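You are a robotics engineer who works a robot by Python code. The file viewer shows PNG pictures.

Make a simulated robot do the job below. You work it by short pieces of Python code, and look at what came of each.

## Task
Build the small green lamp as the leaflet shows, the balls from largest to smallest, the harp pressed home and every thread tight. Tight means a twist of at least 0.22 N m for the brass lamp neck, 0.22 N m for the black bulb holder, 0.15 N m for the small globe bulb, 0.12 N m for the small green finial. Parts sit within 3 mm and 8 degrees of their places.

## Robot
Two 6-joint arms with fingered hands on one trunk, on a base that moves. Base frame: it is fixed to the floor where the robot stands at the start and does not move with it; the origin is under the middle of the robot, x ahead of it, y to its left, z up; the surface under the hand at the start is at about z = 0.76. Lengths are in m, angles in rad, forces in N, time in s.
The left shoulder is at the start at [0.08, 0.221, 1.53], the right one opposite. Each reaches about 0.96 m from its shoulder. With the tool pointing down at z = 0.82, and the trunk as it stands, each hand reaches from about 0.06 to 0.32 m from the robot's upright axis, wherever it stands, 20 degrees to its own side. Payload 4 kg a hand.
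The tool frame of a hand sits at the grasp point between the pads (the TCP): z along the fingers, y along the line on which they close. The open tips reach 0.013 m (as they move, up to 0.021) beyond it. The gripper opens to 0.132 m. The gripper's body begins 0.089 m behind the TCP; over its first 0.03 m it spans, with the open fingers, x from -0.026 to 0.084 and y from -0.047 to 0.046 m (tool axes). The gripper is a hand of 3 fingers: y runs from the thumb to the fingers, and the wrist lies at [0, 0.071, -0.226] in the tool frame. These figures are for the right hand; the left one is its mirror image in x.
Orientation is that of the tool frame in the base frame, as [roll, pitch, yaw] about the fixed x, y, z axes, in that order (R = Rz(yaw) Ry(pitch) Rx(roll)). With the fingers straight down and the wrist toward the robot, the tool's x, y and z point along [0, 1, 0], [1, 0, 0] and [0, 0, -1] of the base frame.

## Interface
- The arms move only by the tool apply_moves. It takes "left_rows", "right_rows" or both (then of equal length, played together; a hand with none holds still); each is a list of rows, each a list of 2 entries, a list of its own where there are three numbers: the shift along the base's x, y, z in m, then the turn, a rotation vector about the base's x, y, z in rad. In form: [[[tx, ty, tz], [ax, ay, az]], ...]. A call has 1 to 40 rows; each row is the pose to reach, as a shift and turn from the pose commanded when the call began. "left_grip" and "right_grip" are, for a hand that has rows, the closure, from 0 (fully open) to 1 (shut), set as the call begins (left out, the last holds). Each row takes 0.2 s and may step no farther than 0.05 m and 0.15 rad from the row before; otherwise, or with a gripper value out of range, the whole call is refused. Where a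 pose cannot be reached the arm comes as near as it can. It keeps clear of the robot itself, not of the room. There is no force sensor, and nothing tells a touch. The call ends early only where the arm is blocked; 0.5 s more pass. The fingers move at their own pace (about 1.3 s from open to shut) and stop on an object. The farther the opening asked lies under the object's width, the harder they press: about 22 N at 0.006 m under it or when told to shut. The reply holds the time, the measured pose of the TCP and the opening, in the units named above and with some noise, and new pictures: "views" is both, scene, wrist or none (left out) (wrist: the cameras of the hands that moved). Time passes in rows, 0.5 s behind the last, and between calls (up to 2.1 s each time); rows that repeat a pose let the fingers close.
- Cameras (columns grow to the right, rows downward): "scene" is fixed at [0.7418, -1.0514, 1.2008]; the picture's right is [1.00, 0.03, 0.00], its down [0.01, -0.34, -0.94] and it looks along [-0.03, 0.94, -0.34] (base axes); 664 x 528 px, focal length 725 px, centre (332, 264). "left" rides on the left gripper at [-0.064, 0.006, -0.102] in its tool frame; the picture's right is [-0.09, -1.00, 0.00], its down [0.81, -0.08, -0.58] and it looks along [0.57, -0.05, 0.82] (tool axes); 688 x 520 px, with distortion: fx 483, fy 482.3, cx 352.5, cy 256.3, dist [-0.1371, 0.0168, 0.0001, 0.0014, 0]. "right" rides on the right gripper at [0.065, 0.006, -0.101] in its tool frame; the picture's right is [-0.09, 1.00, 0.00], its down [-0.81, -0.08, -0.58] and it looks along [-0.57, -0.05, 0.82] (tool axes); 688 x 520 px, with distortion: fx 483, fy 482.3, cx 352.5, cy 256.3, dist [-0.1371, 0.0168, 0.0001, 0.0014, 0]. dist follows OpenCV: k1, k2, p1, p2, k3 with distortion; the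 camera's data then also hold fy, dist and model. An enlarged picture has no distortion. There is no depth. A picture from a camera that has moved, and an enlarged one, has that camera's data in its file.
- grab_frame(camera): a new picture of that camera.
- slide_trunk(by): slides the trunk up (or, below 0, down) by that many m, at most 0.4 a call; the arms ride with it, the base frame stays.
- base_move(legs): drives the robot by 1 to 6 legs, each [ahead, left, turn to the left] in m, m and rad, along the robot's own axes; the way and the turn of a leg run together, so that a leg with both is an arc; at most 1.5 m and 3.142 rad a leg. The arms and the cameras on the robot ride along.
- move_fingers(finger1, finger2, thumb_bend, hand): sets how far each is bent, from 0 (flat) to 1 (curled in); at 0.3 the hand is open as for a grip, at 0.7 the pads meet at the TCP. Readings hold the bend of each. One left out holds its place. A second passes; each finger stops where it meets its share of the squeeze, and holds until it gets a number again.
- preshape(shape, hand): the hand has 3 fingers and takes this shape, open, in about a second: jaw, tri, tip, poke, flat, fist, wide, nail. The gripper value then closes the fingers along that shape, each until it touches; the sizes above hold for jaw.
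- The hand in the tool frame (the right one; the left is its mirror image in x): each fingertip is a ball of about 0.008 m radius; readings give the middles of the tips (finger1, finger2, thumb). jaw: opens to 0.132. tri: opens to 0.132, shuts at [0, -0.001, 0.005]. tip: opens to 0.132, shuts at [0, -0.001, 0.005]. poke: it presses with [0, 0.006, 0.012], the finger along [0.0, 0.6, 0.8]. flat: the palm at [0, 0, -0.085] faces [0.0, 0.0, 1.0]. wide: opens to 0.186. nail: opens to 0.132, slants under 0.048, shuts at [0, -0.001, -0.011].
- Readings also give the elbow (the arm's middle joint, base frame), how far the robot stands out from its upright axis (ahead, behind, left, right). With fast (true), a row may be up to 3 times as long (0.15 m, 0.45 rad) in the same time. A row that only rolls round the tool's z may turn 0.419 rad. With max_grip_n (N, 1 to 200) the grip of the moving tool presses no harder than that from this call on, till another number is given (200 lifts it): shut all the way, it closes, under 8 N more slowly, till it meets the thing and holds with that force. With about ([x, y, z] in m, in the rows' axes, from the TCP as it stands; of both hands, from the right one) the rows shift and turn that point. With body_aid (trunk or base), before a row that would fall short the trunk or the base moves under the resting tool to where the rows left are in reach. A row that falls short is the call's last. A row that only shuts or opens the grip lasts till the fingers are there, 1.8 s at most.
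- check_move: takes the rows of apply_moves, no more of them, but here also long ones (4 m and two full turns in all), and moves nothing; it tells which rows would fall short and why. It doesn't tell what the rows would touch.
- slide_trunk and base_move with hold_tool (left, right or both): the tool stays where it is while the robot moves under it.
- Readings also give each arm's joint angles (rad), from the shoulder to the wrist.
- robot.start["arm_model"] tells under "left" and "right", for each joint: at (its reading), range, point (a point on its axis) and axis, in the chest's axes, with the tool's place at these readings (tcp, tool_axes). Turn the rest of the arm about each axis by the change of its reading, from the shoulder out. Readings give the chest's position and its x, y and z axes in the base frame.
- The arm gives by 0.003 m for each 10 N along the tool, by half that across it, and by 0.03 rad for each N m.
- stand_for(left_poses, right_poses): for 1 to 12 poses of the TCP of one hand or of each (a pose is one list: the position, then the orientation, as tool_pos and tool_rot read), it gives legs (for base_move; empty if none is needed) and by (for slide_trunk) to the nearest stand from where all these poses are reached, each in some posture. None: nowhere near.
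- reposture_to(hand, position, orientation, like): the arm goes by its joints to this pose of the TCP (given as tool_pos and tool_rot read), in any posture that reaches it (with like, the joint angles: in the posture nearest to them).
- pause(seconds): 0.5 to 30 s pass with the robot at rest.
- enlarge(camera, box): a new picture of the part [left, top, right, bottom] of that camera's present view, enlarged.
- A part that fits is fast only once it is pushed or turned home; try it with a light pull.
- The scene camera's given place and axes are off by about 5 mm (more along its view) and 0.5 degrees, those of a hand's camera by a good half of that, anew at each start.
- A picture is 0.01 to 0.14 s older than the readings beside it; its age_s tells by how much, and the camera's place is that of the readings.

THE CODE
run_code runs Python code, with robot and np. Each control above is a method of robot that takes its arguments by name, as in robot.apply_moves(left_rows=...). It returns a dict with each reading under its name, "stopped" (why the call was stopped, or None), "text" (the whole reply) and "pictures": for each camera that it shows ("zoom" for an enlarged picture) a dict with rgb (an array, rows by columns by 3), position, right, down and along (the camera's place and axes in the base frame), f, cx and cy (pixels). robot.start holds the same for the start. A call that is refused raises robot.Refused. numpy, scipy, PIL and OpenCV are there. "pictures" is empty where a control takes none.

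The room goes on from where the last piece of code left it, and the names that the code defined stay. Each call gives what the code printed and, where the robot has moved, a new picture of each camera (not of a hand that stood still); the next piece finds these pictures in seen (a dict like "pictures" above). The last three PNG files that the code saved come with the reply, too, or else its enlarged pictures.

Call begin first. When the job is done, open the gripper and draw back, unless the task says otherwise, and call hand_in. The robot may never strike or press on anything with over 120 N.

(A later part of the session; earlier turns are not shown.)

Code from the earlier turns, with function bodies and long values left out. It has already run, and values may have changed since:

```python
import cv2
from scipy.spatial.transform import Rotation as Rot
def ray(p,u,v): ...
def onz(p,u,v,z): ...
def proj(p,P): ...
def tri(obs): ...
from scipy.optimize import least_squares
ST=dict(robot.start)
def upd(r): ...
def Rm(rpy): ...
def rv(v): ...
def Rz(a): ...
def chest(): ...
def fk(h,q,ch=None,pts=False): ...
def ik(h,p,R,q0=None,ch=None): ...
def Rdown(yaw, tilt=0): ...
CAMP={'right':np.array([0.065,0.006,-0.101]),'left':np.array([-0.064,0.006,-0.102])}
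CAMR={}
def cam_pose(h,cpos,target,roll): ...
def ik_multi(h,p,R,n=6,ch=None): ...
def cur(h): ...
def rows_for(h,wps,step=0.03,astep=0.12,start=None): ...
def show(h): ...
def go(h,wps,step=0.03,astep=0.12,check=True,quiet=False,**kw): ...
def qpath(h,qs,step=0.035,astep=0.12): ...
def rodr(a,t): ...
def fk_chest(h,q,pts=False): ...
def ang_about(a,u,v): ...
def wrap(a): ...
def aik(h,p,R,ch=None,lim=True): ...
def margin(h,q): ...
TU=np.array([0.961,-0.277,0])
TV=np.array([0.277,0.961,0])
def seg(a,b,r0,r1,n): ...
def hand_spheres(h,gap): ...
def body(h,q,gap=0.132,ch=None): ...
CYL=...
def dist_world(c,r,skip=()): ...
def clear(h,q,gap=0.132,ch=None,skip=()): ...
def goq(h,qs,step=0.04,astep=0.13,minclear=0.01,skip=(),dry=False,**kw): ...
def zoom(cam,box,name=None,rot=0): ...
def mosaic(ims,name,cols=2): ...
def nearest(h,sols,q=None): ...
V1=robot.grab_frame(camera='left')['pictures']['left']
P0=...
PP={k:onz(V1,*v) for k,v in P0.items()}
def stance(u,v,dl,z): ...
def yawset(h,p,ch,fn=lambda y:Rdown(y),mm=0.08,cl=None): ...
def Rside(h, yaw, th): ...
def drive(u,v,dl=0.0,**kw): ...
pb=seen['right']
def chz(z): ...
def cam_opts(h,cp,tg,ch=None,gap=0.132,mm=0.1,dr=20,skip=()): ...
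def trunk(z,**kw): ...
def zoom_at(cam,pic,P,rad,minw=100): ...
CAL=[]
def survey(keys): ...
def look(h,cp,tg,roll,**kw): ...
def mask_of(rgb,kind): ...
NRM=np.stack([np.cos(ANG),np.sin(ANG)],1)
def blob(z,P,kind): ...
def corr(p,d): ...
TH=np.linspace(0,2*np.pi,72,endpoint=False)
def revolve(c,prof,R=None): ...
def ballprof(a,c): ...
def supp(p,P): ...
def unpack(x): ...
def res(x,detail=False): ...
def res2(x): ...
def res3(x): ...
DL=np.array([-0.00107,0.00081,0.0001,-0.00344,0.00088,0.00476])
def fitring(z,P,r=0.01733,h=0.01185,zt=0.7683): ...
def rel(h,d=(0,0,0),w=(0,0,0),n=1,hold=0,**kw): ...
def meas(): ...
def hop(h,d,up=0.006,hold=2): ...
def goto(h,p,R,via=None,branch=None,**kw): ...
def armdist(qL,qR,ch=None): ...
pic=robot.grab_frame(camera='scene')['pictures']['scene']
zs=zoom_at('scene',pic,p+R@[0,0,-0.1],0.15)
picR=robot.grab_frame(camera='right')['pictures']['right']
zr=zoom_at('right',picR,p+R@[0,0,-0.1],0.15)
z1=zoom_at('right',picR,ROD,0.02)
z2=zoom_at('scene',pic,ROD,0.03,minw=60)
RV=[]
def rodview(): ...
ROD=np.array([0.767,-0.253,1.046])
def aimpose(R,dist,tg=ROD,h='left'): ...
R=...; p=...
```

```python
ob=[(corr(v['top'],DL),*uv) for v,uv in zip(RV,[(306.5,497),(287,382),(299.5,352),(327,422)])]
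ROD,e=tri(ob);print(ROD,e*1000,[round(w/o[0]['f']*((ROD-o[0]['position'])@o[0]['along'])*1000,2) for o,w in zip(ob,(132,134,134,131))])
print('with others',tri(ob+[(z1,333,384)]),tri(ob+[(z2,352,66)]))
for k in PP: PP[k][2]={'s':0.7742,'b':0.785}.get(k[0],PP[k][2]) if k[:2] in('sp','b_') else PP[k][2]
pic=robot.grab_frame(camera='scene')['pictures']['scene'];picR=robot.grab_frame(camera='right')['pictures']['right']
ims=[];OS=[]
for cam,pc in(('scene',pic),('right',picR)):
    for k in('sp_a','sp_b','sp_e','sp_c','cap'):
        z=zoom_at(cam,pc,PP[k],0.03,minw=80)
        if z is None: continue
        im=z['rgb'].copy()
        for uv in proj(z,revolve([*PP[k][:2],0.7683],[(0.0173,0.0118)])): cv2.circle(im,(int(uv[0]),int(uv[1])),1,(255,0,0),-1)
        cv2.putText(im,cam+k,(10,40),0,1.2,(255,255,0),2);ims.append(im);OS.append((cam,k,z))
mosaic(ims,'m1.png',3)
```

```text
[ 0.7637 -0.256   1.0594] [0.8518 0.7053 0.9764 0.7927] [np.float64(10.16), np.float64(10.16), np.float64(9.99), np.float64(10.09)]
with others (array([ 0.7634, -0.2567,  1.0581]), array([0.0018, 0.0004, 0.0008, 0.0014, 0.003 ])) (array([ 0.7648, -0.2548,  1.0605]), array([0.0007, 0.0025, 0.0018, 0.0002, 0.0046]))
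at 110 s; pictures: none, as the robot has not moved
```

View /workdir/runs/start0/m1.png

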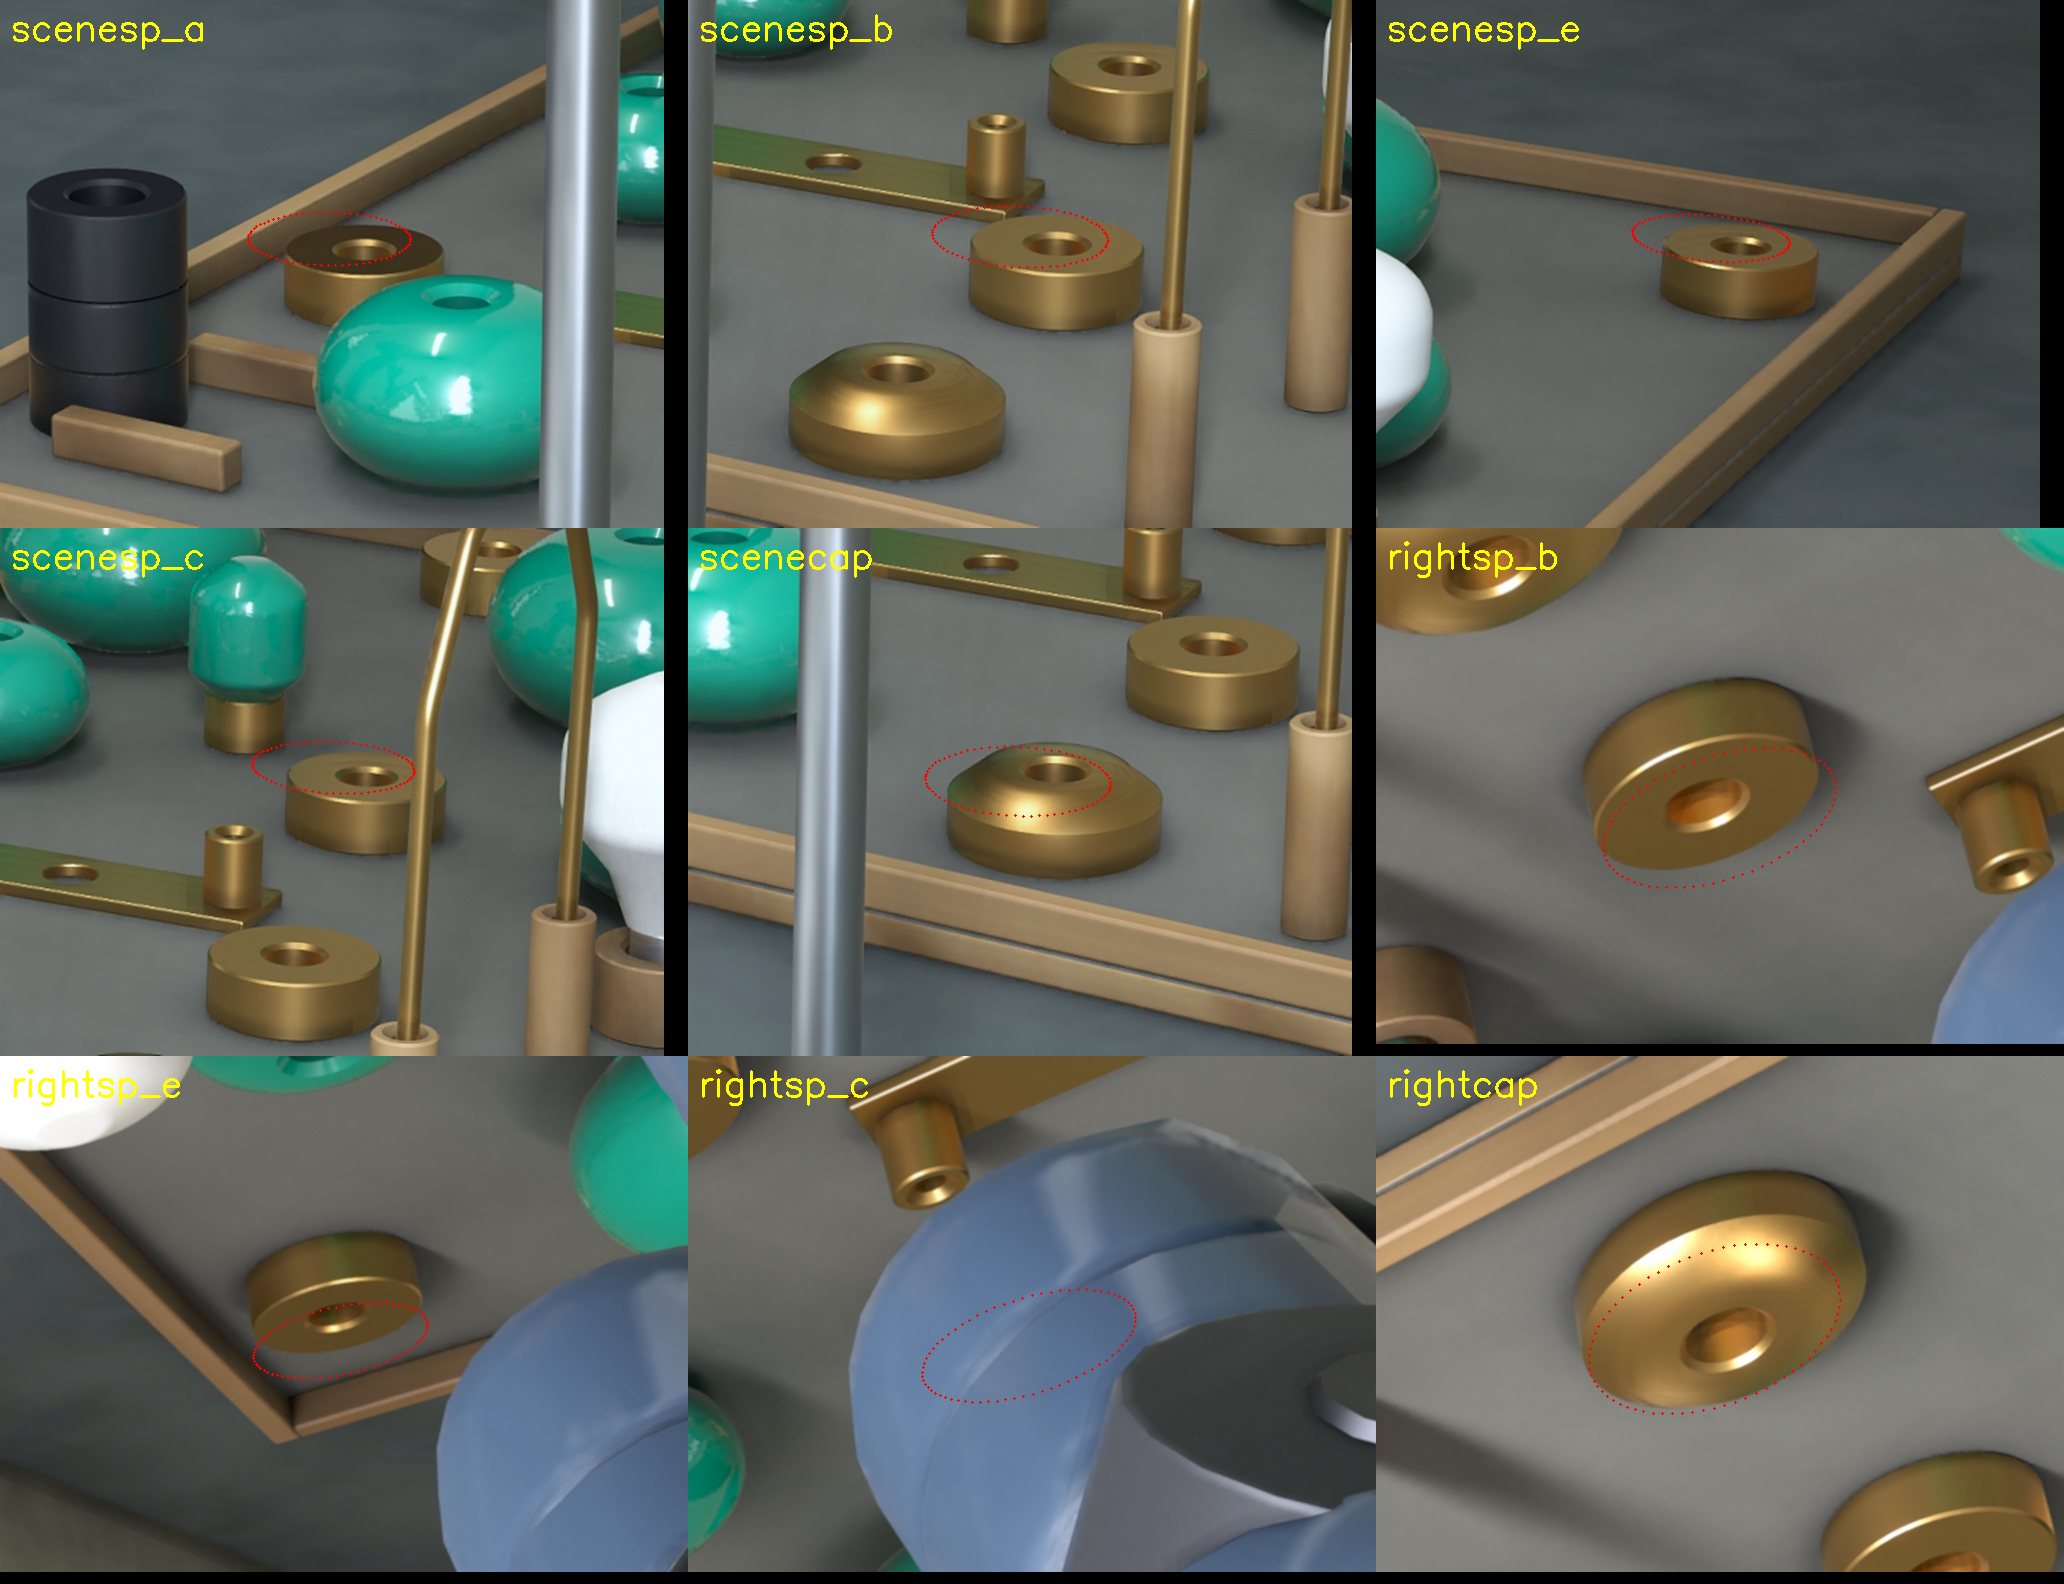

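```python
O={(c,k):z for c,k,z in OS}
def top(k): return np.r_[PP[k][:2],0.7801]
def fitcam(pts,lines,sp,sr):
    def f(d):
        r=[(proj(corr(z,d),P)-uv)/z['f']*((P-z['position'])@z['along'])/s for z,P,uv,s in pts]
        for z,uv,s in lines:
            o,dd=ray(corr(z,d),*uv);n=np.cross(dd,[0,0,1.]);n/=np.linalg.norm(n);r.append([n@(ROD-o)/s])
        return np.r_[np.concatenate(r),d[:3]/sp,d[3:]/sr]
    s=least_squares(f,np.zeros(6),x_scale=0.001);print(s.x*1000,np.round(s.fun,1));return s.x
DS=fitcam([(O['scene',k],top(k),np.array(uv),0.0006) for k,uv in(('sp_a',(365,250)),('sp_b',(369,244)),('sp_e',(364,246)),('sp_c',(367,249)))]+[(z2,ROD,np.array([352,66]),0.0002)],[(O['scene','sp_a'],(580,264),0.0002),(O['scene','cap'],(139,500),0.0002),(z2,(346,500),0.0002)],0.006,0.009)
DR=fitcam([(O['right',k],top(k),np.array(uv),0.0006) for k,uv in(('sp_b',(331,276)),('sp_e',(336,261)))]+[(z1,ROD,np.array([333,384]),0.0002)],[(z1,(329.5,5),0.0002),(picR,(359,32),0.0005)],0.003,0.006)
print('cap top',tri([(corr(O['scene','cap'],DS),368,242),(corr(O['right','cap'],DR),354,283)]))
print('sp_d',onz(corr(O['scene','sp_c'],DS),500,22,0.7801))
pB,RB=np.array([0.7846,-0.1019,0.97]),Rm([-3.139,-0.416,-1.742])
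X,e=tri([(corr(zs,DS),339,203),(corr(zr,DR),459,288)]);print(RB.T@(X-pB),e)
X,e=tri([(corr(zs,DS),338,229),(corr(zr,DR),688-232,516-252)]);print(RB.T@(X-pB),e)
X,e=tri([(corr(zs,DS),340,177),(corr(zr,DR),688-221,516-204)]);print(RB.T@(X-pB),e)
```

```text
[-3.5051 12.0002  0.0078 11.0081 -2.7789  1.6   ] [-0.9 -0.5 -0.7 -1.   1.2  0.8 -0.2 -0.2  0.3  0.4  0.   0.6 -0.8 -0.6  2.   0.   1.2 -0.3  0.2]
[ 0.0821  3.2692 -5.5797 -2.4104 -1.4731  0.2209] [ 0.6 -1.3 -0.5  0.8 -0.2  0.2 -0.3  0.2  0.   1.1 -1.9 -0.4 -0.2  0. ]
cap top (array([ 0.8143, -0.0025,  0.7811]), array([0.001, 0.001]))
sp_d [0.9235 0.356  0.7801]
[ 0.043  -0.0009 -0.1194] [0.0009 0.0009]
[ 0.037  -0.0005 -0.1063] [0.0014 0.0014]
[ 0.0454 -0.0008 -0.1336] [0.0004 0.0004]
at 110 s; pictures: none, as the robot has not moved
```

```python
PP['sp_d'][:2]=[0.9215,0.3535];PP['cap'][:2]=[0.8143,-0.0025]
V1c=corr(V1,DL)
for k in('b_a','fin','neck','holder','bulb','saddle','harp'): PP[k]=onz(V1c,*P0[k][:2],P0[k][2]+0.002);print(k,PP[k])
C3=[onz(V1c,*uv,0.778) for uv in[(189,50),(279,429),(537,469)]];C3.append(C3[0]+C3[2]-C3[1]);print(C3)
RIMS=[(C3[i],C3[(i+1)%4],0.003) for i in range(4)]+[(onz(V1c,*a,0.776),onz(V1c,*b,0.776),0.004) for a,b in[((414,89),(459,79)),((403,24),(445,11))]]
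BALL={'b_d':(0.0355,0.0242),'b_e':(0.0323,0.022),'b_a':(0.0295,0.02),'b_c':(0.0265,0.018),'b_b':(0.0235,0.016)}
ZT=0.768
for k in list(CYL):
    if k in PP: CYL[k][:2]=PP[k][:2]
for k in PP:
    if k.startswith('sp'): CYL[k][2:]=[0.0175,0.780]
    if k in BALL: CYL[k][2:]=[BALL[k][0],ZT+2*BALL[k][1]-0.001]
CYL['cap'][2:]=[0.021,0.782];CYL['holder'][2:]=[0.017,0.82];CYL['bulb'][2:]=[0.02,0.84];CYL['fin'][2:]=[0.013,0.812];CYL['neck'][2:]=[0.015,0.81];CYL['harp'][2:]=[0.042,0.905]
CYL['rod']=[ROD[0],ROD[1],0.005,ROD[2]];CYL['base']=[ROD[0],ROD[1],0.058,0.777];CYL['base2']=[ROD[0],ROD[1],0.036,0.788]
del CYL['saddle']
SLV=[onz(V1c,*uv,0.784) for uv in[(338,201),(414,186)]];print(SLV)
CYL['saddle1']=[*SLV[0][:2],0.007,0.785];CYL['saddle2']=[*SLV[1][:2],0.007,0.785]
def hand_spheres(h,gap):
    s=1 if h=='right' else -1;g=gap/2+0.008;kn=0.055+0.12*g;md=0.55*g+0.45*kn-0.001
    L=[]
    for x,sg in((0.012,1),(-0.012,1),(0,-1)):
        L+=seg([x,sg*g,0.004],[x,sg*md,-0.02],0.0085,0.011,4)+seg([x,sg*md,-0.02],[x,sg*kn,-0.053],0.011,0.012,4)[1:]+seg([x,sg*kn,-0.053],[x,sg*0.035,-0.095],0.012,0.012,4)[1:]
    L+=seg([0,-0.02,-0.118],[0,0.02,-0.118],0.03,0.03,3)+[(np.array([0,0,-0.128]),0.036),(np.array([s*0.068,0.004,-0.108]),0.021),(np.array([s*0.045,0,-0.125]),0.018),(np.array([-s*0.034,0,-0.126]),0.013),(np.array([-s*0.028,0,-0.111]),0.011)]+seg([0,0.014,-0.16],[0,0.071,-0.226],0.036,0.055,4)
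    return np.array([l[0] for l in L]),np.array([l[1] for l in L])
_dw=dist_world
def dist_world(c,r,skip=()):
    b=_dw(c,r,skip)
    if 'rim' in skip: return b
    for a,e,w in RIMS:
        v=(e-a)[:2];t=np.clip((c[:,:2]-a[:2])@v/(v@v),0,1);dxy=np.linalg.norm(c[:,:2]-a[:2]-t[:,None]*v,axis=1)
        dd=(np.hypot(np.maximum(dxy-w,0),np.maximum(c[:,2]-a[2],0))-r).min()
        if dd<b[0]: b=(round(float(dd),3),'rim')
    return b
PHI=np.arctan2(0.012,0.0492)
def Rpinch(yaw,th=0.48): return Rside('left',yaw,th)@Rz(-PHI)
PIN=np.array([-0.006,0,0.0035])
def scan(k,Rf,off,z,gap,ch=None,yaws=range(150,345,10)):
    out=[]
    for y in yaws:
        R=Rf(np.radians(y));p=np.r_[PP[k][:2],z]-R@off
        for q in aik('left',p,R,ch):
            if q[5]<0 and q[6]<0 and margin('left',q)>0.06 and q[3]>0.3:
                cl=min(clear('left',q,gap,ch,skip=(k,'table')),dist_world(*(lambda b:(b[0]+[0,0,0.03],b[1]))(body('left',q,gap,ch)),(k,'table')))
                if cl[0]>0.003: out.append((y,cl[0],cl[1],round(q[3],1)))
    return out
for z in(1.34,1.27):
    print('trunk',z)
    for k in('sp_a','sp_b','sp_c','sp_d','sp_e'): print(k,scan(k,Rpinch,PIN,ZT+0.009,0.045,chz(z)))
    for k in BALL: print(k,scan(k,lambda y:Rside('left',y,0.455),np.array([0,0,0.004]),ZT+BALL[k][1],2*BALL[k][0]+0.012,chz(z)))
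    for zz in(0.795,0.82,0.9,1.08):
        print(zz,yawset('left',[ROD[0],ROD[1],zz],chz(z),Rpinch,cl=('rod','base','base2','table')),yawset('left',[ROD[0],ROD[1],zz],chz(z),lambda y:Rside('left',y,0.455),cl=('rod','base','base2','table')))
rel('left',[0,0.06,0.0],n=2)
for b in[(0.55,0.5,0.55),(0.58,0.5,0.58)]:
    r=upd(robot.move_fingers(finger1=b[0],finger2=b[1],thumb_bend=b[2],hand='left'));print(r['left_fingertips'],r['left_bend'],r['left_finger_gap'])
```

```text
b_a [0.7504 0.0649 0.785 ]
fin [0.8548 0.2375 0.797 ]
neck [0.8453 0.3901 0.789 ]
holder [0.6812 0.0896 0.807 ]
bulb [0.9247 0.061  0.817 ]
saddle [0.809  0.1404 0.77  ]
harp [ 0.8919 -0.0293  0.892 ]
[array([ 0.8797, -0.0946,  0.778 ]), array([1.0992, 0.2793, 0.778 ]), array([0.8434, 0.4269, 0.778 ]), array([0.6239, 0.0529, 0.778 ])]
[array([0.8416, 0.1254, 0.784 ]), array([0.7755, 0.1581, 0.784 ])]
trunk 1.34
sp_a [(210, 0.006, 'rim', np.float64(1.8)), (220, 0.01, 'rim', np.float64(1.8)), (230, 0.014, 'rim', np.float64(1.8)), (240, 0.009, 'holder', np.float64(1.8)), (250, 0.005, 'holder', np.float64(1.8)), (260, 0.004, 'rim', np.float64(1.7))]
sp_b [(180, 0.009, 'bulb', np.float64(1.2)), (190, 0.009, 'b_a', np.float64(1.3)), (200, 0.008, 'b_a', np.float64(1.3)), (210, 0.01, 'b_a', np.float64(1.3)), (220, 0.014, 'b_a', np.float64(1.3)), (230, 0.012, 'saddle1', np.float64(1.3)), (240, 0.006, 'saddle1', np.float64(1.3))]
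sp_c [(230, 0.008, 'fin', np.float64(1.3))]
sp_d []
sp_e []
b_d [(200, 0.013, 'fin', np.float64(1.0)), (210, 0.007, 'fin', np.float64(1.1)), (220, 0.006, 'fin', np.float64(1.1)), (230, 0.01, 'fin', np.float64(1.2)), (240, 0.016, 'fin', np.float64(1.1)), (250, 0.026, 'fin', np.float64(1.1)), (260, 0.029, 'sp_c', np.float64(1.1)), (270, 0.028, 'sp_d', np.float64(1.0)), (280, 0.024, 'b_c', np.float64(0.9)), (290, 0.022, 'b_c', np.float64(0.7)), (300, 0.023, 'b_c', np.float64(0.5))]
b_e [(220, 0.007, 'neck', np.float64(1.6)), (270, 0.004, 'neck', np.float64(1.5)), (280, 0.008, 'rim', np.float64(1.5)), (290, 0.005, 'rim', np.float64(1.4)), (300, 0.004, 'rim', np.float64(1.3))]
b_a [(230, 0.007, 'rim', np.float64(1.7)), (240, 0.015, 'rim', np.float64(1.7)), (250, 0.017, 'rim', np.float64(1.6)), (260, 0.016, 'rim', np.float64(1.5)), (270, 0.015, 'rim', np.float64(1.5)), (280, 0.009, 'rim', np.float64(1.4))]
b_c [(190, 0.012, 'sp_c', np.float64(1.0)), (200, 0.018, 'sp_c', np.float64(1.0)), (210, 0.024, 'bulb', np.float64(1.1)), (220, 0.018, 'bulb', np.float64(1.1)), (230, 0.013, 'bulb', np.float64(1.1)), (240, 0.008, 'bulb', np.float64(1.1))]
b_b [(210, 0.007, 'b_e', np.float64(1.7)), (250, 0.006, 'b_e', np.float64(1.7)), (260, 0.013, 'b_e', np.float64(1.6)), (270, 0.013, 'saddle2', np.float64(1.6)), (280, 0.012, 'saddle2', np.float64(1.5)), (290, 0.013, 'saddle2', np.float64(1.5)), (300, 0.012, 'rim', np.float64(1.4))]
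0.795 ...............##................... ...............+#...................
0.82 ..............+##................... ..............+.#...................
0.9 .............+######.####........... .............#+#####...###..........
1.08 ...........++###########............ ...........#++.##########...........
trunk 1.27
sp_a [(210, 0.006, 'rim', np.float64(2.0)), (220, 0.01, 'rim', np.float64(2.0)), (230, 0.014, 'rim', np.float64(2.0)), (240, 0.009, 'holder', np.float64(2.0)), (250, 0.005, 'holder', np.float64(1.9)), (260, 0.004, 'rim', np.float64(1.9))]
sp_b [(180, 0.009, 'bulb', np.float64(1.4)), (190, 0.009, 'b_a', np.float64(1.5)), (200, 0.008, 'b_a', np.float64(1.5)), (210, 0.01, 'b_a', np.float64(1.5)), (220, 0.014, 'b_a', np.float64(1.5)), (230, 0.012, 'saddle1', np.float64(1.5)), (240, 0.006, 'saddle1', np.float64(1.5))]
sp_c [(230, 0.008, 'fin', np.float64(1.5))]
sp_d []
sp_e [(220, 0.006, 'rim', np.float64(0.3)), (230, 0.005, 'rim', np.float64(0.4))]
b_d [(200, 0.013, 'fin', np.float64(1.2)), (210, 0.007, 'fin', np.float64(1.3)), (220, 0.006, 'fin', np.float64(1.3)), (230, 0.01, 'fin', np.float64(1.3)), (240, 0.016, 'fin', np.float64(1.3)), (250, 0.026, 'fin', np.float64(1.3)), (260, 0.029, 'sp_c', np.float64(1.3)), (270, 0.028, 'sp_d', np.float64(1.2)), (280, 0.024, 'b_c', np.float64(1.1)), (290, 0.022, 'b_c', np.float64(1.0)), (300, 0.023, 'b_c', np.float64(0.8)), (310, 0.028, 'b_c', np.float64(0.6))]
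b_e [(220, 0.007, 'neck', np.float64(1.7)), (270, 0.004, 'neck', np.float64(1.7)), (280, 0.008, 'rim', np.float64(1.6)), (290, 0.005, 'rim', np.float64(1.6)), (300, 0.004, 'rim', np.float64(1.5))]
b_a [(230, 0.007, 'rim', np.float64(1.9)), (240, 0.015, 'rim', np.float64(1.8)), (250, 0.017, 'rim', np.float64(1.8)), (260, 0.016, 'rim', np.float64(1.7)), (270, 0.015, 'rim', np.float64(1.6))]
b_c [(190, 0.012, 'sp_c', np.float64(1.2)), (200, 0.018, 'sp_c', np.float64(1.2)), (210, 0.024, 'bulb', np.float64(1.3)), (220, 0.018, 'bulb', np.float64(1.3)), (230, 0.013, 'bulb', np.float64(1.3)), (240, 0.008, 'bulb', np.float64(1.3))]
b_b [(210, 0.007, 'b_e', np.float64(1.8)), (250, 0.006, 'b_e', np.float64(1.8)), (260, 0.013, 'b_e', np.float64(1.8)), (270, 0.013, 'saddle2', np.float64(1.8)), (280, 0.012, 'saddle2', np.float64(1.7)), (290, 0.013, 'saddle2', np.float64(1.6))]
0.795 .............+###................... .............#+###..................
0.82 .............+###................... .............#+###..................
0.9 ...........#++####.......#.......... ............#++###........#.........
1.08 ...........++##########............. ...........#++##########............
[[-0.0117, 0.0411, 0.0089], [0.0123, 0.0506, 0.0069], [0.0, -0.0363, 0.0054]] [0.49, 0.45, 0.54] 0.0638
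[[-0.0117, 0.0308, 0.0054], [0.0126, 0.0409, 0.0063], [-0.001, -0.0308, 0.0044]] [0.57, 0.5, 0.57] 0.0467
at 114 s; pictures: scene, left
```

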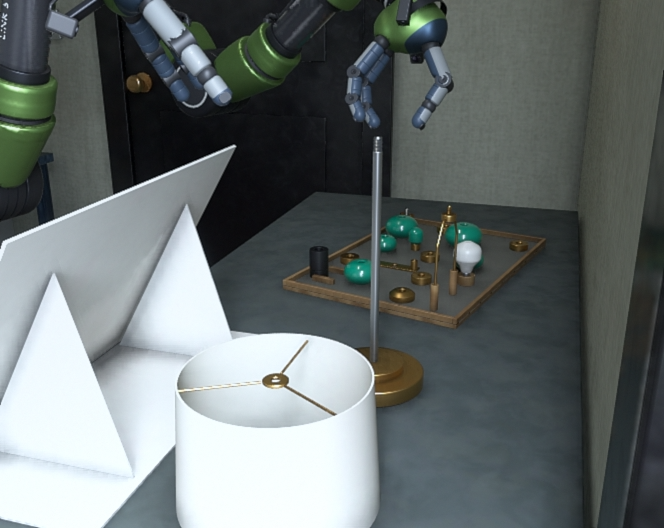

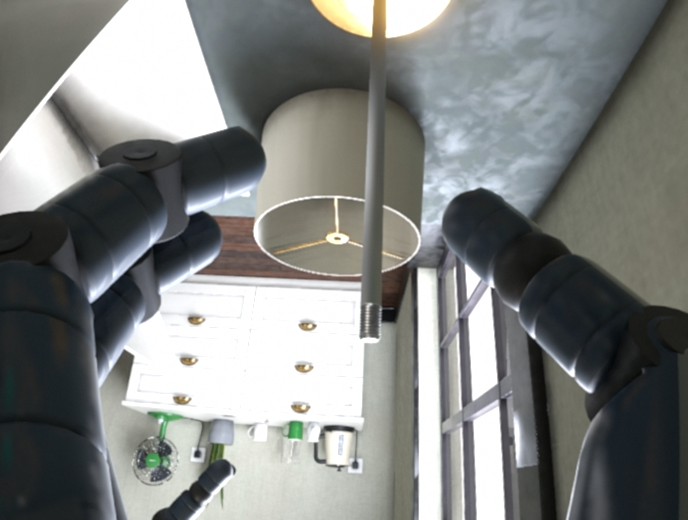

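```python
pbc=corr(pb,np.zeros(6));print('board?',onz(seen['scene'],235,146,1.025))
CS=[(c['pose'],c['pic']) for c in CAL]+[(v['pose'],v['pic']) for v in RV]
CPm=np.mean([R.T@(pc['position']-p) for (p,R),pc in CS],0);CRm=Rot.from_matrix([R.T@np.array([pc['right'],pc['down'],pc['along']]).T for (p,R),pc in CS]).mean().as_matrix()
print(CPm,CRm.T)
CAMP['left']=np.array([-0.064,0.0058,-0.1018]);CAMR['left']=CRm
DC={'left':DL,'right':DR,'scene':DS}
def intool(z,h='left',pose=None):
    # the same picture with its camera given in the tool frame (or placed by a tool pose)
    q=dict(z);p,R=pose or (np.zeros(3),np.eye(3));q['position']=p+R@CAMP[h];q['right'],q['down'],q['along']=(R@CAMR[h]).T
    return corr(q,DC[h])
upd(robot.pause(seconds=1.0))
pic=robot.grab_frame(camera='left')['pictures']['left'];ims=[]
for b in([160,100,320,220],[130,180,290,300],[410,160,570,280]):
    z=intool(zoom('left',b));im=(255*(z['rgb']/255.)**0.5).astype(np.uint8)
    for t in ST['left_fingertips']:
        S=np.array(t)+0.008*np.array([[np.cos(a)*np.cos(b_),np.sin(a)*np.cos(b_),np.sin(b_)] for a in TH for b_ in np.linspace(-1.5,1.5,30)])
        cv2.polylines(im,[cv2.convexHull(proj(z,S).astype(np.int32))],True,(255,0,0),1)
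    ims.append(im)
mosaic(ims,'m1.png',3);print(ST['left_fingertips'])
```

```text
board? [ 0.5881 -0.115   1.025 ]
[-0.064   0.0055 -0.1018] [[-0.0923 -0.9957 -0.0006]
 [ 0.8148 -0.0752 -0.5749]
 [ 0.5724 -0.0536  0.8182]]
[[-0.0117, 0.0308, 0.0054], [0.0126, 0.0409, 0.0063], [-0.001, -0.0308, 0.0044]]
at 115 s; pictures: scene
```

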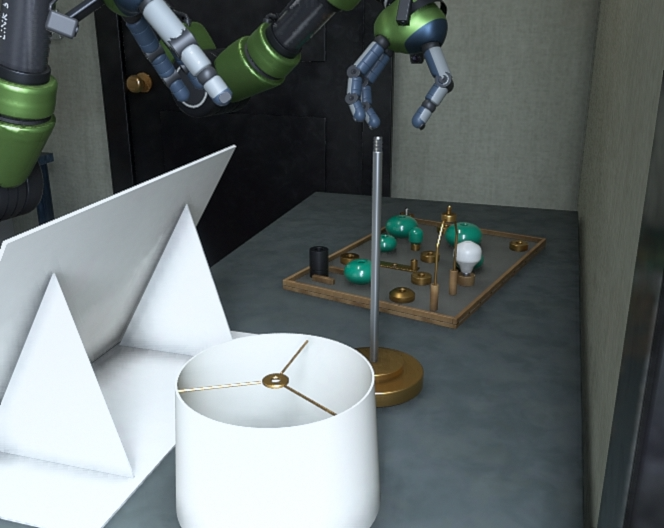

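View /workdir/runs/start0/m1.png

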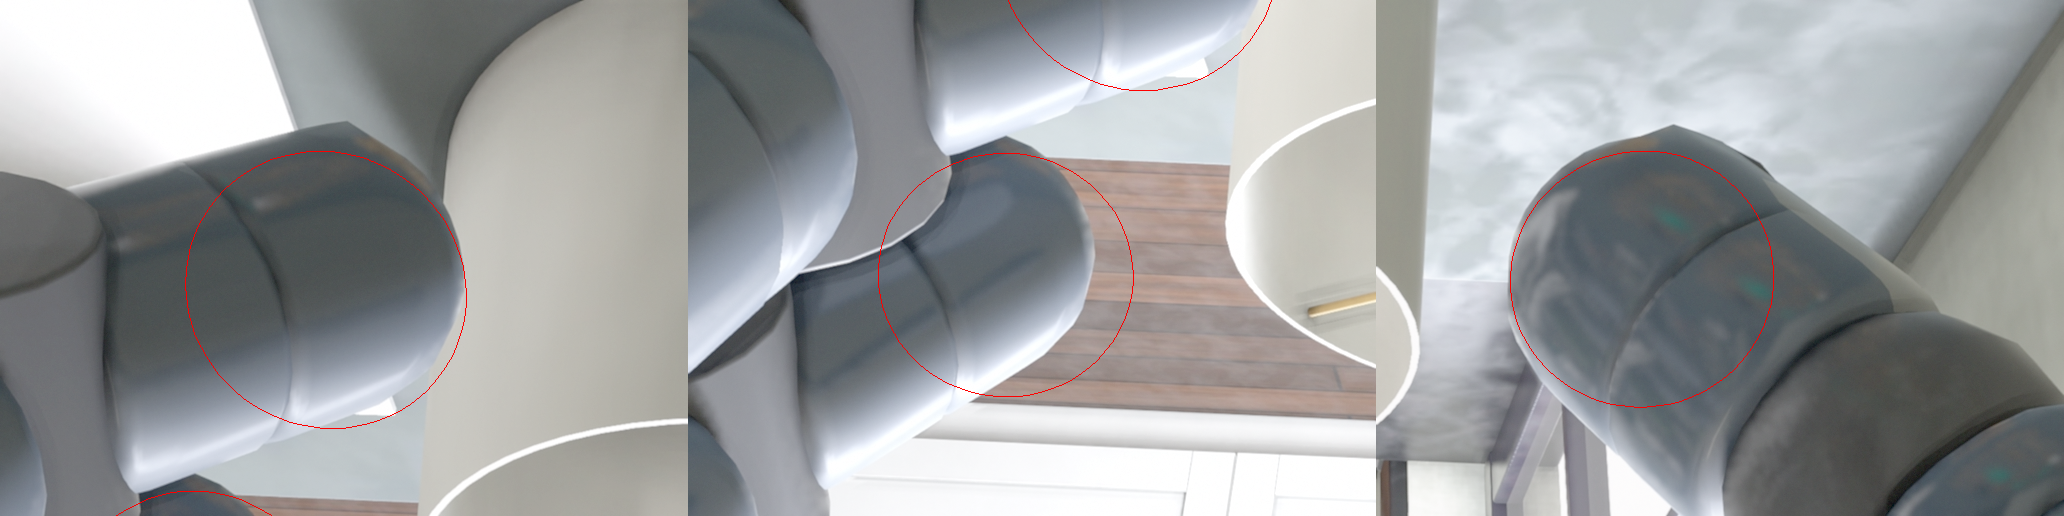

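```python
ch=chz(1.29)
best=[]
for u in(0.58,0.62,0.66):
  for v in(-0.15,-0.22,-0.28):
    for zc in(1.13,1.17):
      for o in cam_opts('right',u*TU+v*TV+[0,0,zc],ROD+[0,0,-0.02],ch,dr=15):
        if o[2][5]<0 and o[3][0]>0.035 and o[2][6]<0: best.append((u,v,zc,*o))
for b in best: print(*b)
for yaw in(150,155,160,165):
    print(yaw)
    for Rf in(Rpinch,lambda y:Rside('left',y,0.455)):
        print('  ',[[(round(margin('left',q),2),clear('left',q,0.06,ch,skip=('rod','base','base2','table'))) for q in aik('left',[ROD[0],ROD[1],zz],Rf(np.radians(yaw)),ch) if q[5]<0] for zz in(0.795,0.83,0.9,1.0,1.09)])
```

```text
0.58 -0.15 1.17 165 [ 0.6187 -0.2857  1.1108] [-0.0887  0.4573  0.      2.3972 -0.5241 -1.8429 -2.4819] (0.039, 'board')
0.58 -0.22 1.17 165 [ 0.5957 -0.3301  1.1167] [ 0.1884  0.4337  0.      2.4491 -0.0637 -1.7975 -2.5749] (0.044, 'board')
0.58 -0.28 1.17 165 [ 0.5744 -0.3731  1.1219] [ 0.4241  0.4451  0.      2.4119  0.2955 -1.7565 -2.6415] (0.048, 'board')
0.62 -0.15 1.13 -180 [ 0.6592 -0.2857  1.0795] [ 0.0017  0.4638  0.      2.2464 -0.3125 -1.8292 -2.2366] (0.044, 'board')
0.62 -0.15 1.17 165 [ 0.6514 -0.2892  1.1043] [-0.0757  0.5111  0.      2.271  -0.4514 -1.8033 -2.5255] (0.044, 'board')
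0.62 -0.22 1.17 165 [ 0.6276 -0.3329  1.1123] [ 0.1813  0.4843  0.      2.3295  0.0018 -1.7518 -2.6324] (0.042, 'board')
0.62 -0.28 1.17 -180 [ 0.6051 -0.3753  1.1187] [ 0.3937  0.5901  0.      2.1941  0.3021 -1.9022 -2.5414] (0.062, 'board')
0.62 -0.28 1.17 165 [ 0.6058 -0.3762  1.1188] [ 0.3975  0.4961  0.      2.2932  0.3426 -1.7146 -2.706 ] (0.045, 'board')
0.66 -0.15 1.13 -180 [ 0.6904 -0.2863  1.073 ] [ 0.004   0.5301  0.      2.1092 -0.2419 -1.7859 -2.314 ] (0.06, 'board')
0.66 -0.15 1.13 135 [ 0.6922 -0.2891  1.0741] [-0.0712  0.2325  0.      2.2929 -0.2497 -1.1059 -2.7872] (0.041, 'board')
0.66 -0.15 1.13 150 [ 0.6916 -0.2883  1.0735] [-0.0636  0.3406  0.      2.252  -0.2898 -1.359  -2.6188] (0.048, 'board')
0.66 -0.15 1.13 165 [ 0.691  -0.2874  1.0731] [-0.0368  0.4421  0.      2.1889 -0.2846 -1.5871 -2.4673] (0.055, 'board')
0.66 -0.15 1.17 150 [ 0.6821 -0.2923  1.0974] [-0.0859  0.4679  0.      2.2295 -0.3373 -1.5629 -2.7574] (0.051, 'board')
0.66 -0.15 1.17 165 [ 0.6814 -0.2913  1.097 ] [-0.0642  0.5654  0.      2.1451 -0.3656 -1.7626 -2.6013] (0.056, 'board')
0.66 -0.22 1.13 -180 [ 0.6626 -0.3292  1.0824] [ 0.2299  0.5167  0.      2.1316  0.1669 -1.735  -2.4721] (0.046, 'board')
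0.66 -0.22 1.13 -165 [ 0.662  -0.3282  1.0826] [ 0.2509  0.5988  0.      2.0206  0.1909 -1.9043 -2.3118] (0.057, 'board')
0.66 -0.22 1.13 150 [ 0.6642 -0.331   1.083 ] [ 0.2178  0.312   0.      2.2878  0.2386 -1.304  -2.8311] (0.037, 'board')
0.66 -0.22 1.13 165 [ 0.6634 -0.3302  1.0826] [ 0.2177  0.4195  0.      2.2233  0.1793 -1.5339 -2.6395] (0.04, 'board')
0.66 -0.22 1.17 -180 [ 0.6564 -0.3337  1.1076] [ 0.1887  0.628   0.      2.1041  0.0558 -1.8893 -2.5524] (0.054, 'board')
0.66 -0.22 1.17 150 [ 0.658  -0.3355  1.1081] [ 0.1865  0.4338  0.      2.2892  0.1625 -1.5043 -2.8893] (0.045, 'board')
0.66 -0.22 1.17 165 [ 0.6572 -0.3347  1.1077] [ 0.1801  0.5371  0.      2.2078  0.0875 -1.7092 -2.7129] (0.05, 'board')
0.66 -0.28 1.13 -180 [ 0.6388 -0.3741  1.0891] [ 0.4064  0.5414  0.      2.0724  0.4455 -1.7167 -2.5829] (0.04, 'board')
0.66 -0.28 1.13 -165 [ 0.638  -0.3731  1.0893] [ 0.4063  0.6264  0.      1.9549  0.429  -1.883  -2.4263] (0.056, 'board')
0.66 -0.28 1.17 -180 [ 0.6345 -0.3781  1.1157] [ 0.3683  0.6427  0.      2.0654  0.3472 -1.8544 -2.6231] (0.063, 'board')
0.66 -0.28 1.17 165 [ 0.6354 -0.3789  1.1158] [ 0.3795  0.5511  0.      2.1681  0.4097 -1.677  -2.7868] (0.05, 'board')
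150
   [[(np.float64(0.43), (0.029, 'board'))], [(np.float64(0.44), (0.029, 'board'))], [(np.float64(0.46), (0.045, 'board'))], [(np.float64(0.49), (0.089, 'board'))], [(np.float64(0.5), (0.124, 'board'))]]
   [[(np.float64(0.08), (0.036, 'board'))], [(np.float64(0.13), (0.036, 'board'))], [(np.float64(0.19), (0.049, 'board'))], [(np.float64(0.24), (0.09, 'board'))], [(np.float64(0.28), (0.125, 'board'))]]
155
   [[(np.float64(0.56), (0.023, 'board'))], [(np.float64(0.57), (0.023, 'board'))], [(np.float64(0.57), (0.039, 'board'))], [(np.float64(0.58), (0.084, 'board'))], [(np.float64(0.49), (0.12, 'board'))]]
   [[(np.float64(0.23), (0.03, 'board'))], [(np.float64(0.26), (0.03, 'board'))], [(np.float64(0.3), (0.043, 'board'))], [(np.float64(0.34), (0.086, 'board'))], [(np.float64(0.36), (0.121, 'board'))]]
160
   [[(np.float64(0.7), (0.016, 'board'))], [(np.float64(0.69), (0.017, 'board'))], [(np.float64(0.68), (0.033, 'board'))], [(np.float64(0.64), (0.08, 'board'))], [(np.float64(0.48), (0.117, 'board'))]]
   [[(np.float64(0.38), (0.024, 'board'))], [(np.float64(0.39), (0.024, 'board'))], [(np.float64(0.41), (0.036, 'board'))], [(np.float64(0.43), (0.081, 'board'))], [(np.float64(0.44), (0.116, 'board'))]]
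165
   [[(np.float64(0.83), (0.01, 'board'))], [(np.float64(0.81), (0.011, 'board'))], [(np.float64(0.78), (0.027, 'board'))], [(np.float64(0.62), (0.076, 'board'))], [(np.float64(0.46), (0.113, 'board'))]]
   [[(np.float64(0.53), (0.018, 'board'))], [(np.float64(0.53), (0.018, 'board'))], [(np.float64(0.52), (0.03, 'board'))], [(np.float64(0.52), (0.077, 'board'))], [(np.float64(0.52), (0.112, 'board'))]]
at 115 s; pictures: none, as the robot has not moved
```

```python
r=goq('right',[[0.1884,0.4337,0,2.4491,-0.0637,-1.7975,-2.5749]])
r=goto('left',[0.78,-0.02,1.08],Rpinch(np.radians(190)),branch=-1)
r=trunk(1.29)
def line(h,wps,step=0.03,astep=0.12,minclear=0.003,skip=(),gap=None,dry=False,hold=0,pose=None,**kw):
    p0,R0_=pose or cur(h);rows=rows_for(h,wps,step,astep,start=(p0,R0_));q=np.array(ST[h+'_joint angles']);cl=(9,'');mg=9;ad=9
    oth=ST[('right' if h=='left' else 'left')+'_joint angles']
    for d,w in rows:
        s=aik(h,p0+d,rv(w)@R0_);assert s,('no ik',p0+d)
        qn=nearest(h,s,q);assert np.abs(qn-q).max()<0.7,('jump',q,qn);q=qn
        cl=min(cl,clear(h,q,ST[h+'_finger_gap'] if gap is None else gap,skip=skip));mg=min(mg,margin(h,q));ad=min(ad,armdist(q,oth) if h=='left' else armdist(oth,q))
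    print('line',len(rows),'clear',cl,'margin %.2f arms %.3f'%(mg,ad))
    if dry: return
    assert cl[0]>=minclear and ad>0.005 and len(rows)+hold<=40
    if 'grip' in kw: kw[h+'_grip']=kw.pop('grip')
    r=upd(robot.apply_moves(**{h+'_rows':rows+[rows[-1]]*hold},**kw))
    if r['stopped']: print('STOPPED',r['stopped'])
    return r
R=Rpinch(np.radians(228));pp=np.r_[PP['sp_a'][:2],ZT+0.009]-R@PIN
r=line('left',[(pp+[0.02,-0.02,0.16],R),(pp+[0,0,0.05],R)],hold=2);show('left')
```

```text
rows 3 clear (0.073, 'board') margin 0.117
right pos [ 0.6005 -0.3321  1.1649] rot [-2.828  0.477 -2.392] gap 0.1318 q [ 0.19   0.438  0.     2.443 -0.065 -1.799 -2.574] t 115.9
rows 7 clear (0.115, 'rod') margin 0.24
left pos [ 0.7851 -0.0198  1.0778] rot [ 3.016 -0.472 -1.124] gap 0.0467 q [-0.199  0.557  0.     1.911 -0.208 -1.759 -2.189] t 117.9
left (0.117, 'harp')
right (0.043, 'board')
None [0.1446, 0.0861, 1.2897]
line 11 clear (0.033, 'holder') margin 0.21 arms 0.283
left pos [0.7344 0.1638 0.8277] rot [ 3.018 -0.463 -0.46 ] gap 0.0467 q [-0.017 -0.005  0.     2.051 -0.496 -1.504 -1.702] t 121.7
at 122 s; pictures: scene, right, left
```

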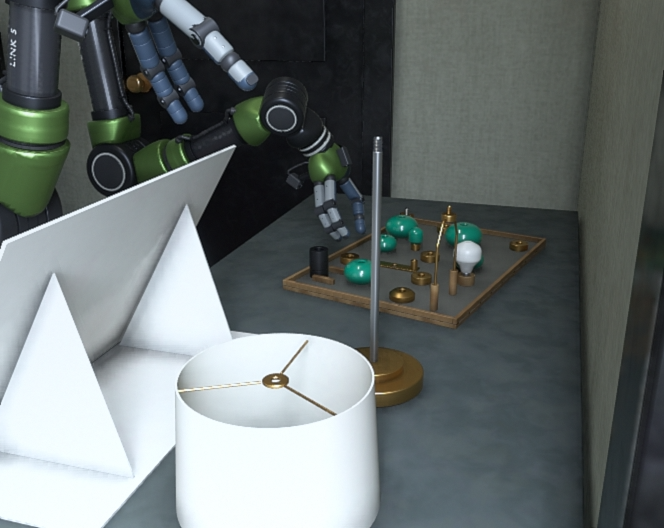

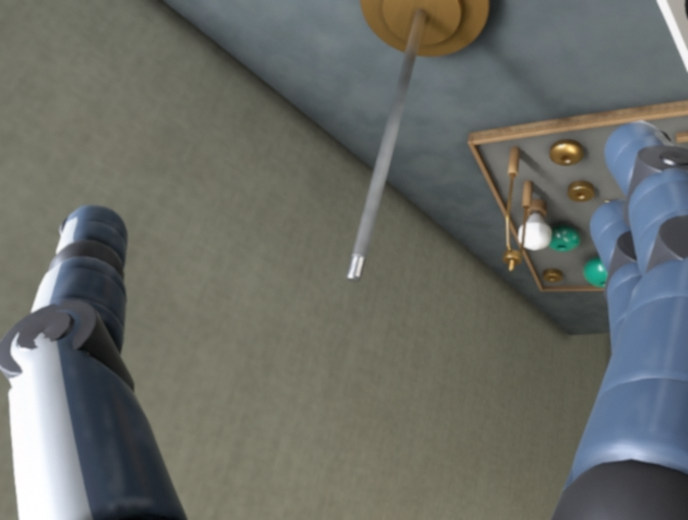

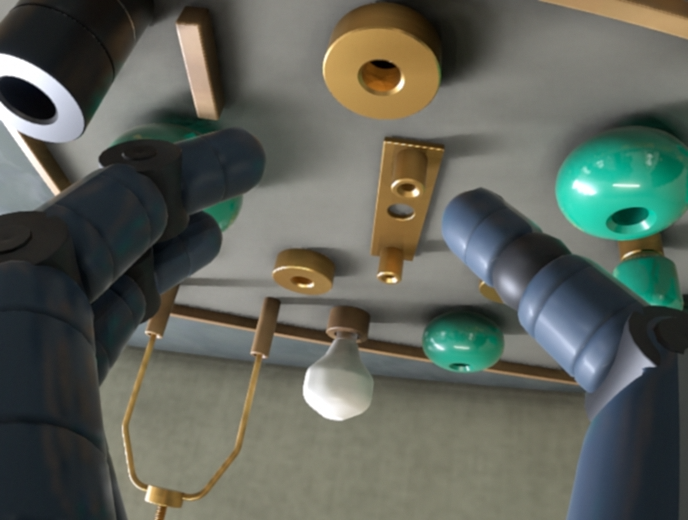

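```python
RS,HS=0.0172,0.0119
RINGP=[(RS-0.0003,0),(RS,0.0003),(RS,HS-0.0003),(RS-0.0003,HS)]
def hullsup(z,P,kind,model):
    m=mask_of(z['rgb'],kind).astype(np.uint8)
    roi=np.zeros_like(m);hull=cv2.convexHull(proj(z,model).astype(np.int32));cv2.fillPoly(roi,[hull],1)
    k=max(3,int(0.004*z['f']/((P-z['position'])@z['along'])))
    roi2=cv2.dilate(roi,cv2.getStructuringElement(cv2.MORPH_ELLIPSE,(2*k+1,2*k+1)))
    m=cv2.morphologyEx(m*roi2,cv2.MORPH_OPEN,np.ones((5,5),np.uint8))
    n,lab,st,_=cv2.connectedComponentsWithStats(m)
    keep=[i for i in range(1,n) if st[i,4]>0.05*roi.sum() and (roi[lab==i]).mean()>0.6]
    ys,xs=np.nonzero(np.isin(lab,keep));pts=cv2.convexHull(np.stack([xs,ys],1).astype(np.int32))[:,0,:]+0.5
    return (pts@NRM.T).max(0)+0.5,pts
def fit_part(z,kind,prof,P,R=None,fixz=False,ims=None):
    P=np.array(P,float)
    for it in range(2):
        s,pts=hullsup(z,P,kind,revolve(P,prof,R));sc_=((P-z['position'])@z['along'])/z['f']*1000
        f=lambda x:np.r_[(supp(z,revolve(x,prof,R))-s)*sc_,(x[2]-P[2])*(1e4 if fixz else 0)]
        x=least_squares(f,P,x_scale=0.001,loss='soft_l1',f_scale=0.1).x
        x=least_squares(f,x,x_scale=0.001,loss='cauchy',f_scale=0.1).x;e=f(x)[:-1];P=x
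    if ims is not None:
        im=z['rgb'].copy();cv2.polylines(im,[cv2.convexHull(proj(z,revolve(P,prof,R)).astype(np.int32))],True,(255,0,0),1)
        for r_,z_ in([(0.0065,prof[-1][1])]):
            cv2.polylines(im,[proj(z,revolve(P,[(r_,z_)],R)).astype(np.int32)],True,(0,0,255),1)
        ims.append(im)
    return P,round(float(np.median(np.abs(e))),2)
def wrist_zoom(P,rad,h='left'):
    pic=intool(robot.grab_frame(camera=h)['pictures'][h],h,cur(h))
    return intool(zoom_at(h,pic,P,rad),h,cur(h))
ims=[]
Pw=np.r_[PP['sp_a'][:2],ZT]
X,e=fit_part(wrist_zoom(Pw+[0,0,0.006],0.028),'brass',RINGP,Pw,ims=ims);print(X,e,X-Pw)
tgt=X+[0,0,0.009]-R@PIN
r=line('left',[(tgt+[0,0,0.014],R)],step=0.015,hold=2,skip=('sp_a',))
X,e=fit_part(wrist_zoom(Pw+[0,0,0.006],0.028),'brass',RINGP,X,ims=ims);print(X,e,X-Pw);show('left')
p,Rn=cur('left');print('tips above ring bottom',[p+Rn@t-X for t in ST['left_fingertips']])
pic=robot.grab_frame(camera='scene')['pictures']['scene'];ims.append(zoom_at('scene',pic,X,0.05)['rgb'])
mosaic(ims,'m1.png',3)
```

```text
[0.7285 0.1671 0.7683] 0.06 [-0.0021  0.0015  0.0003]
line 3 clear (0.02, 'rim') margin 0.53 arms 0.312
[0.7285 0.1671 0.7678] 0.05 [-0.002   0.0014 -0.0002]
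left pos [0.732  0.1665 0.7985] rot [ 3.018 -0.463 -0.46 ] gap 0.0467 q [-0.012 -0.038  0.     1.998 -0.497 -1.426 -1.665] t 122.9
tips above ring bottom [array([-0.0191, -0.0242,  0.024 ]), array([-0.0043, -0.0429,  0.0352]), array([0.0193, 0.0251, 0.0229])]
at 123 s; pictures: scene, left
```

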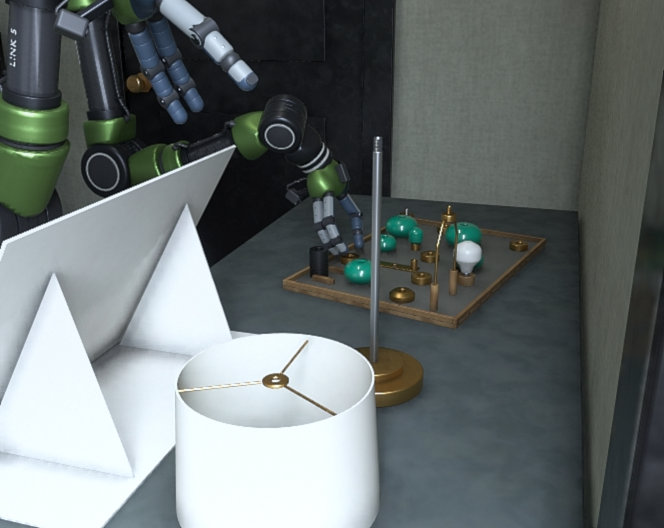

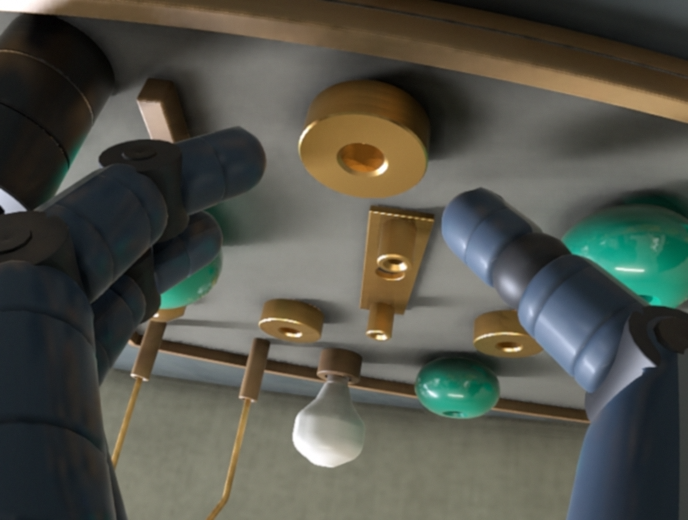

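```python
r=rel('left',[0,-0.0004,-0.0143],n=2,hold=2,max_grip_n=10)
ims=[]
X,e=fit_part(wrist_zoom(X+[0,0,0.006],0.035),'brass',RINGP,X,ims=ims);print(X,e);show('left')
p,Rn=cur('left');print('tips',[p+Rn@t-X for t in ST['left_fingertips']])
r=upd(robot.move_fingers(finger1=0.72,thumb_bend=0.72,hand='left'));upd(robot.pause(seconds=1.0))
print(ST['left_fingertips'],ST['left_bend'],ST['left_finger_gap'])
X,e=fit_part(wrist_zoom(X+[0,0,0.006],0.035),'brass',RINGP,X,ims=ims);print(X,e);show('left')
p,Rn=cur('left');print('tips',[p+Rn@t-X for t in ST['left_fingertips']],'in tool',Rn.T@(X-p))
mosaic(ims,'m1.png',2)
```

```text
[0.7279 0.1676 0.7689] 0.09
left pos [0.7301 0.1665 0.7857] rot [ 3.02  -0.464 -0.463] gap 0.0467 q [-0.016 -0.051  0.     1.97  -0.504 -1.391 -1.642] t 124.0
tips [array([-0.0205, -0.0246,  0.0101]), array([-0.0057, -0.0434,  0.0213]), array([0.018 , 0.0246, 0.0091])]
[[-0.0122, 0.0174, 0.0063], [0.0126, 0.0409, 0.0063], [-0.0001, -0.0281, 0.0058]] [0.65, 0.5, 0.61] 0.031
[0.7134 0.1754 0.784 ] 1.58
left pos [0.7309 0.1651 0.7871] rot [ 3.024 -0.464 -0.463] gap 0.031 q [-0.016 -0.051  0.     1.972 -0.506 -1.395 -1.642] t 126.5
tips [array([ 0.0014, -0.0224, -0.0061]), array([ 0.0097, -0.0526,  0.0075]), array([ 0.0332,  0.0123, -0.005 ])] in tool [-0.0195 -0.0006 -0.0064]
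at 127 s; pictures: scene, left, m1.png
```

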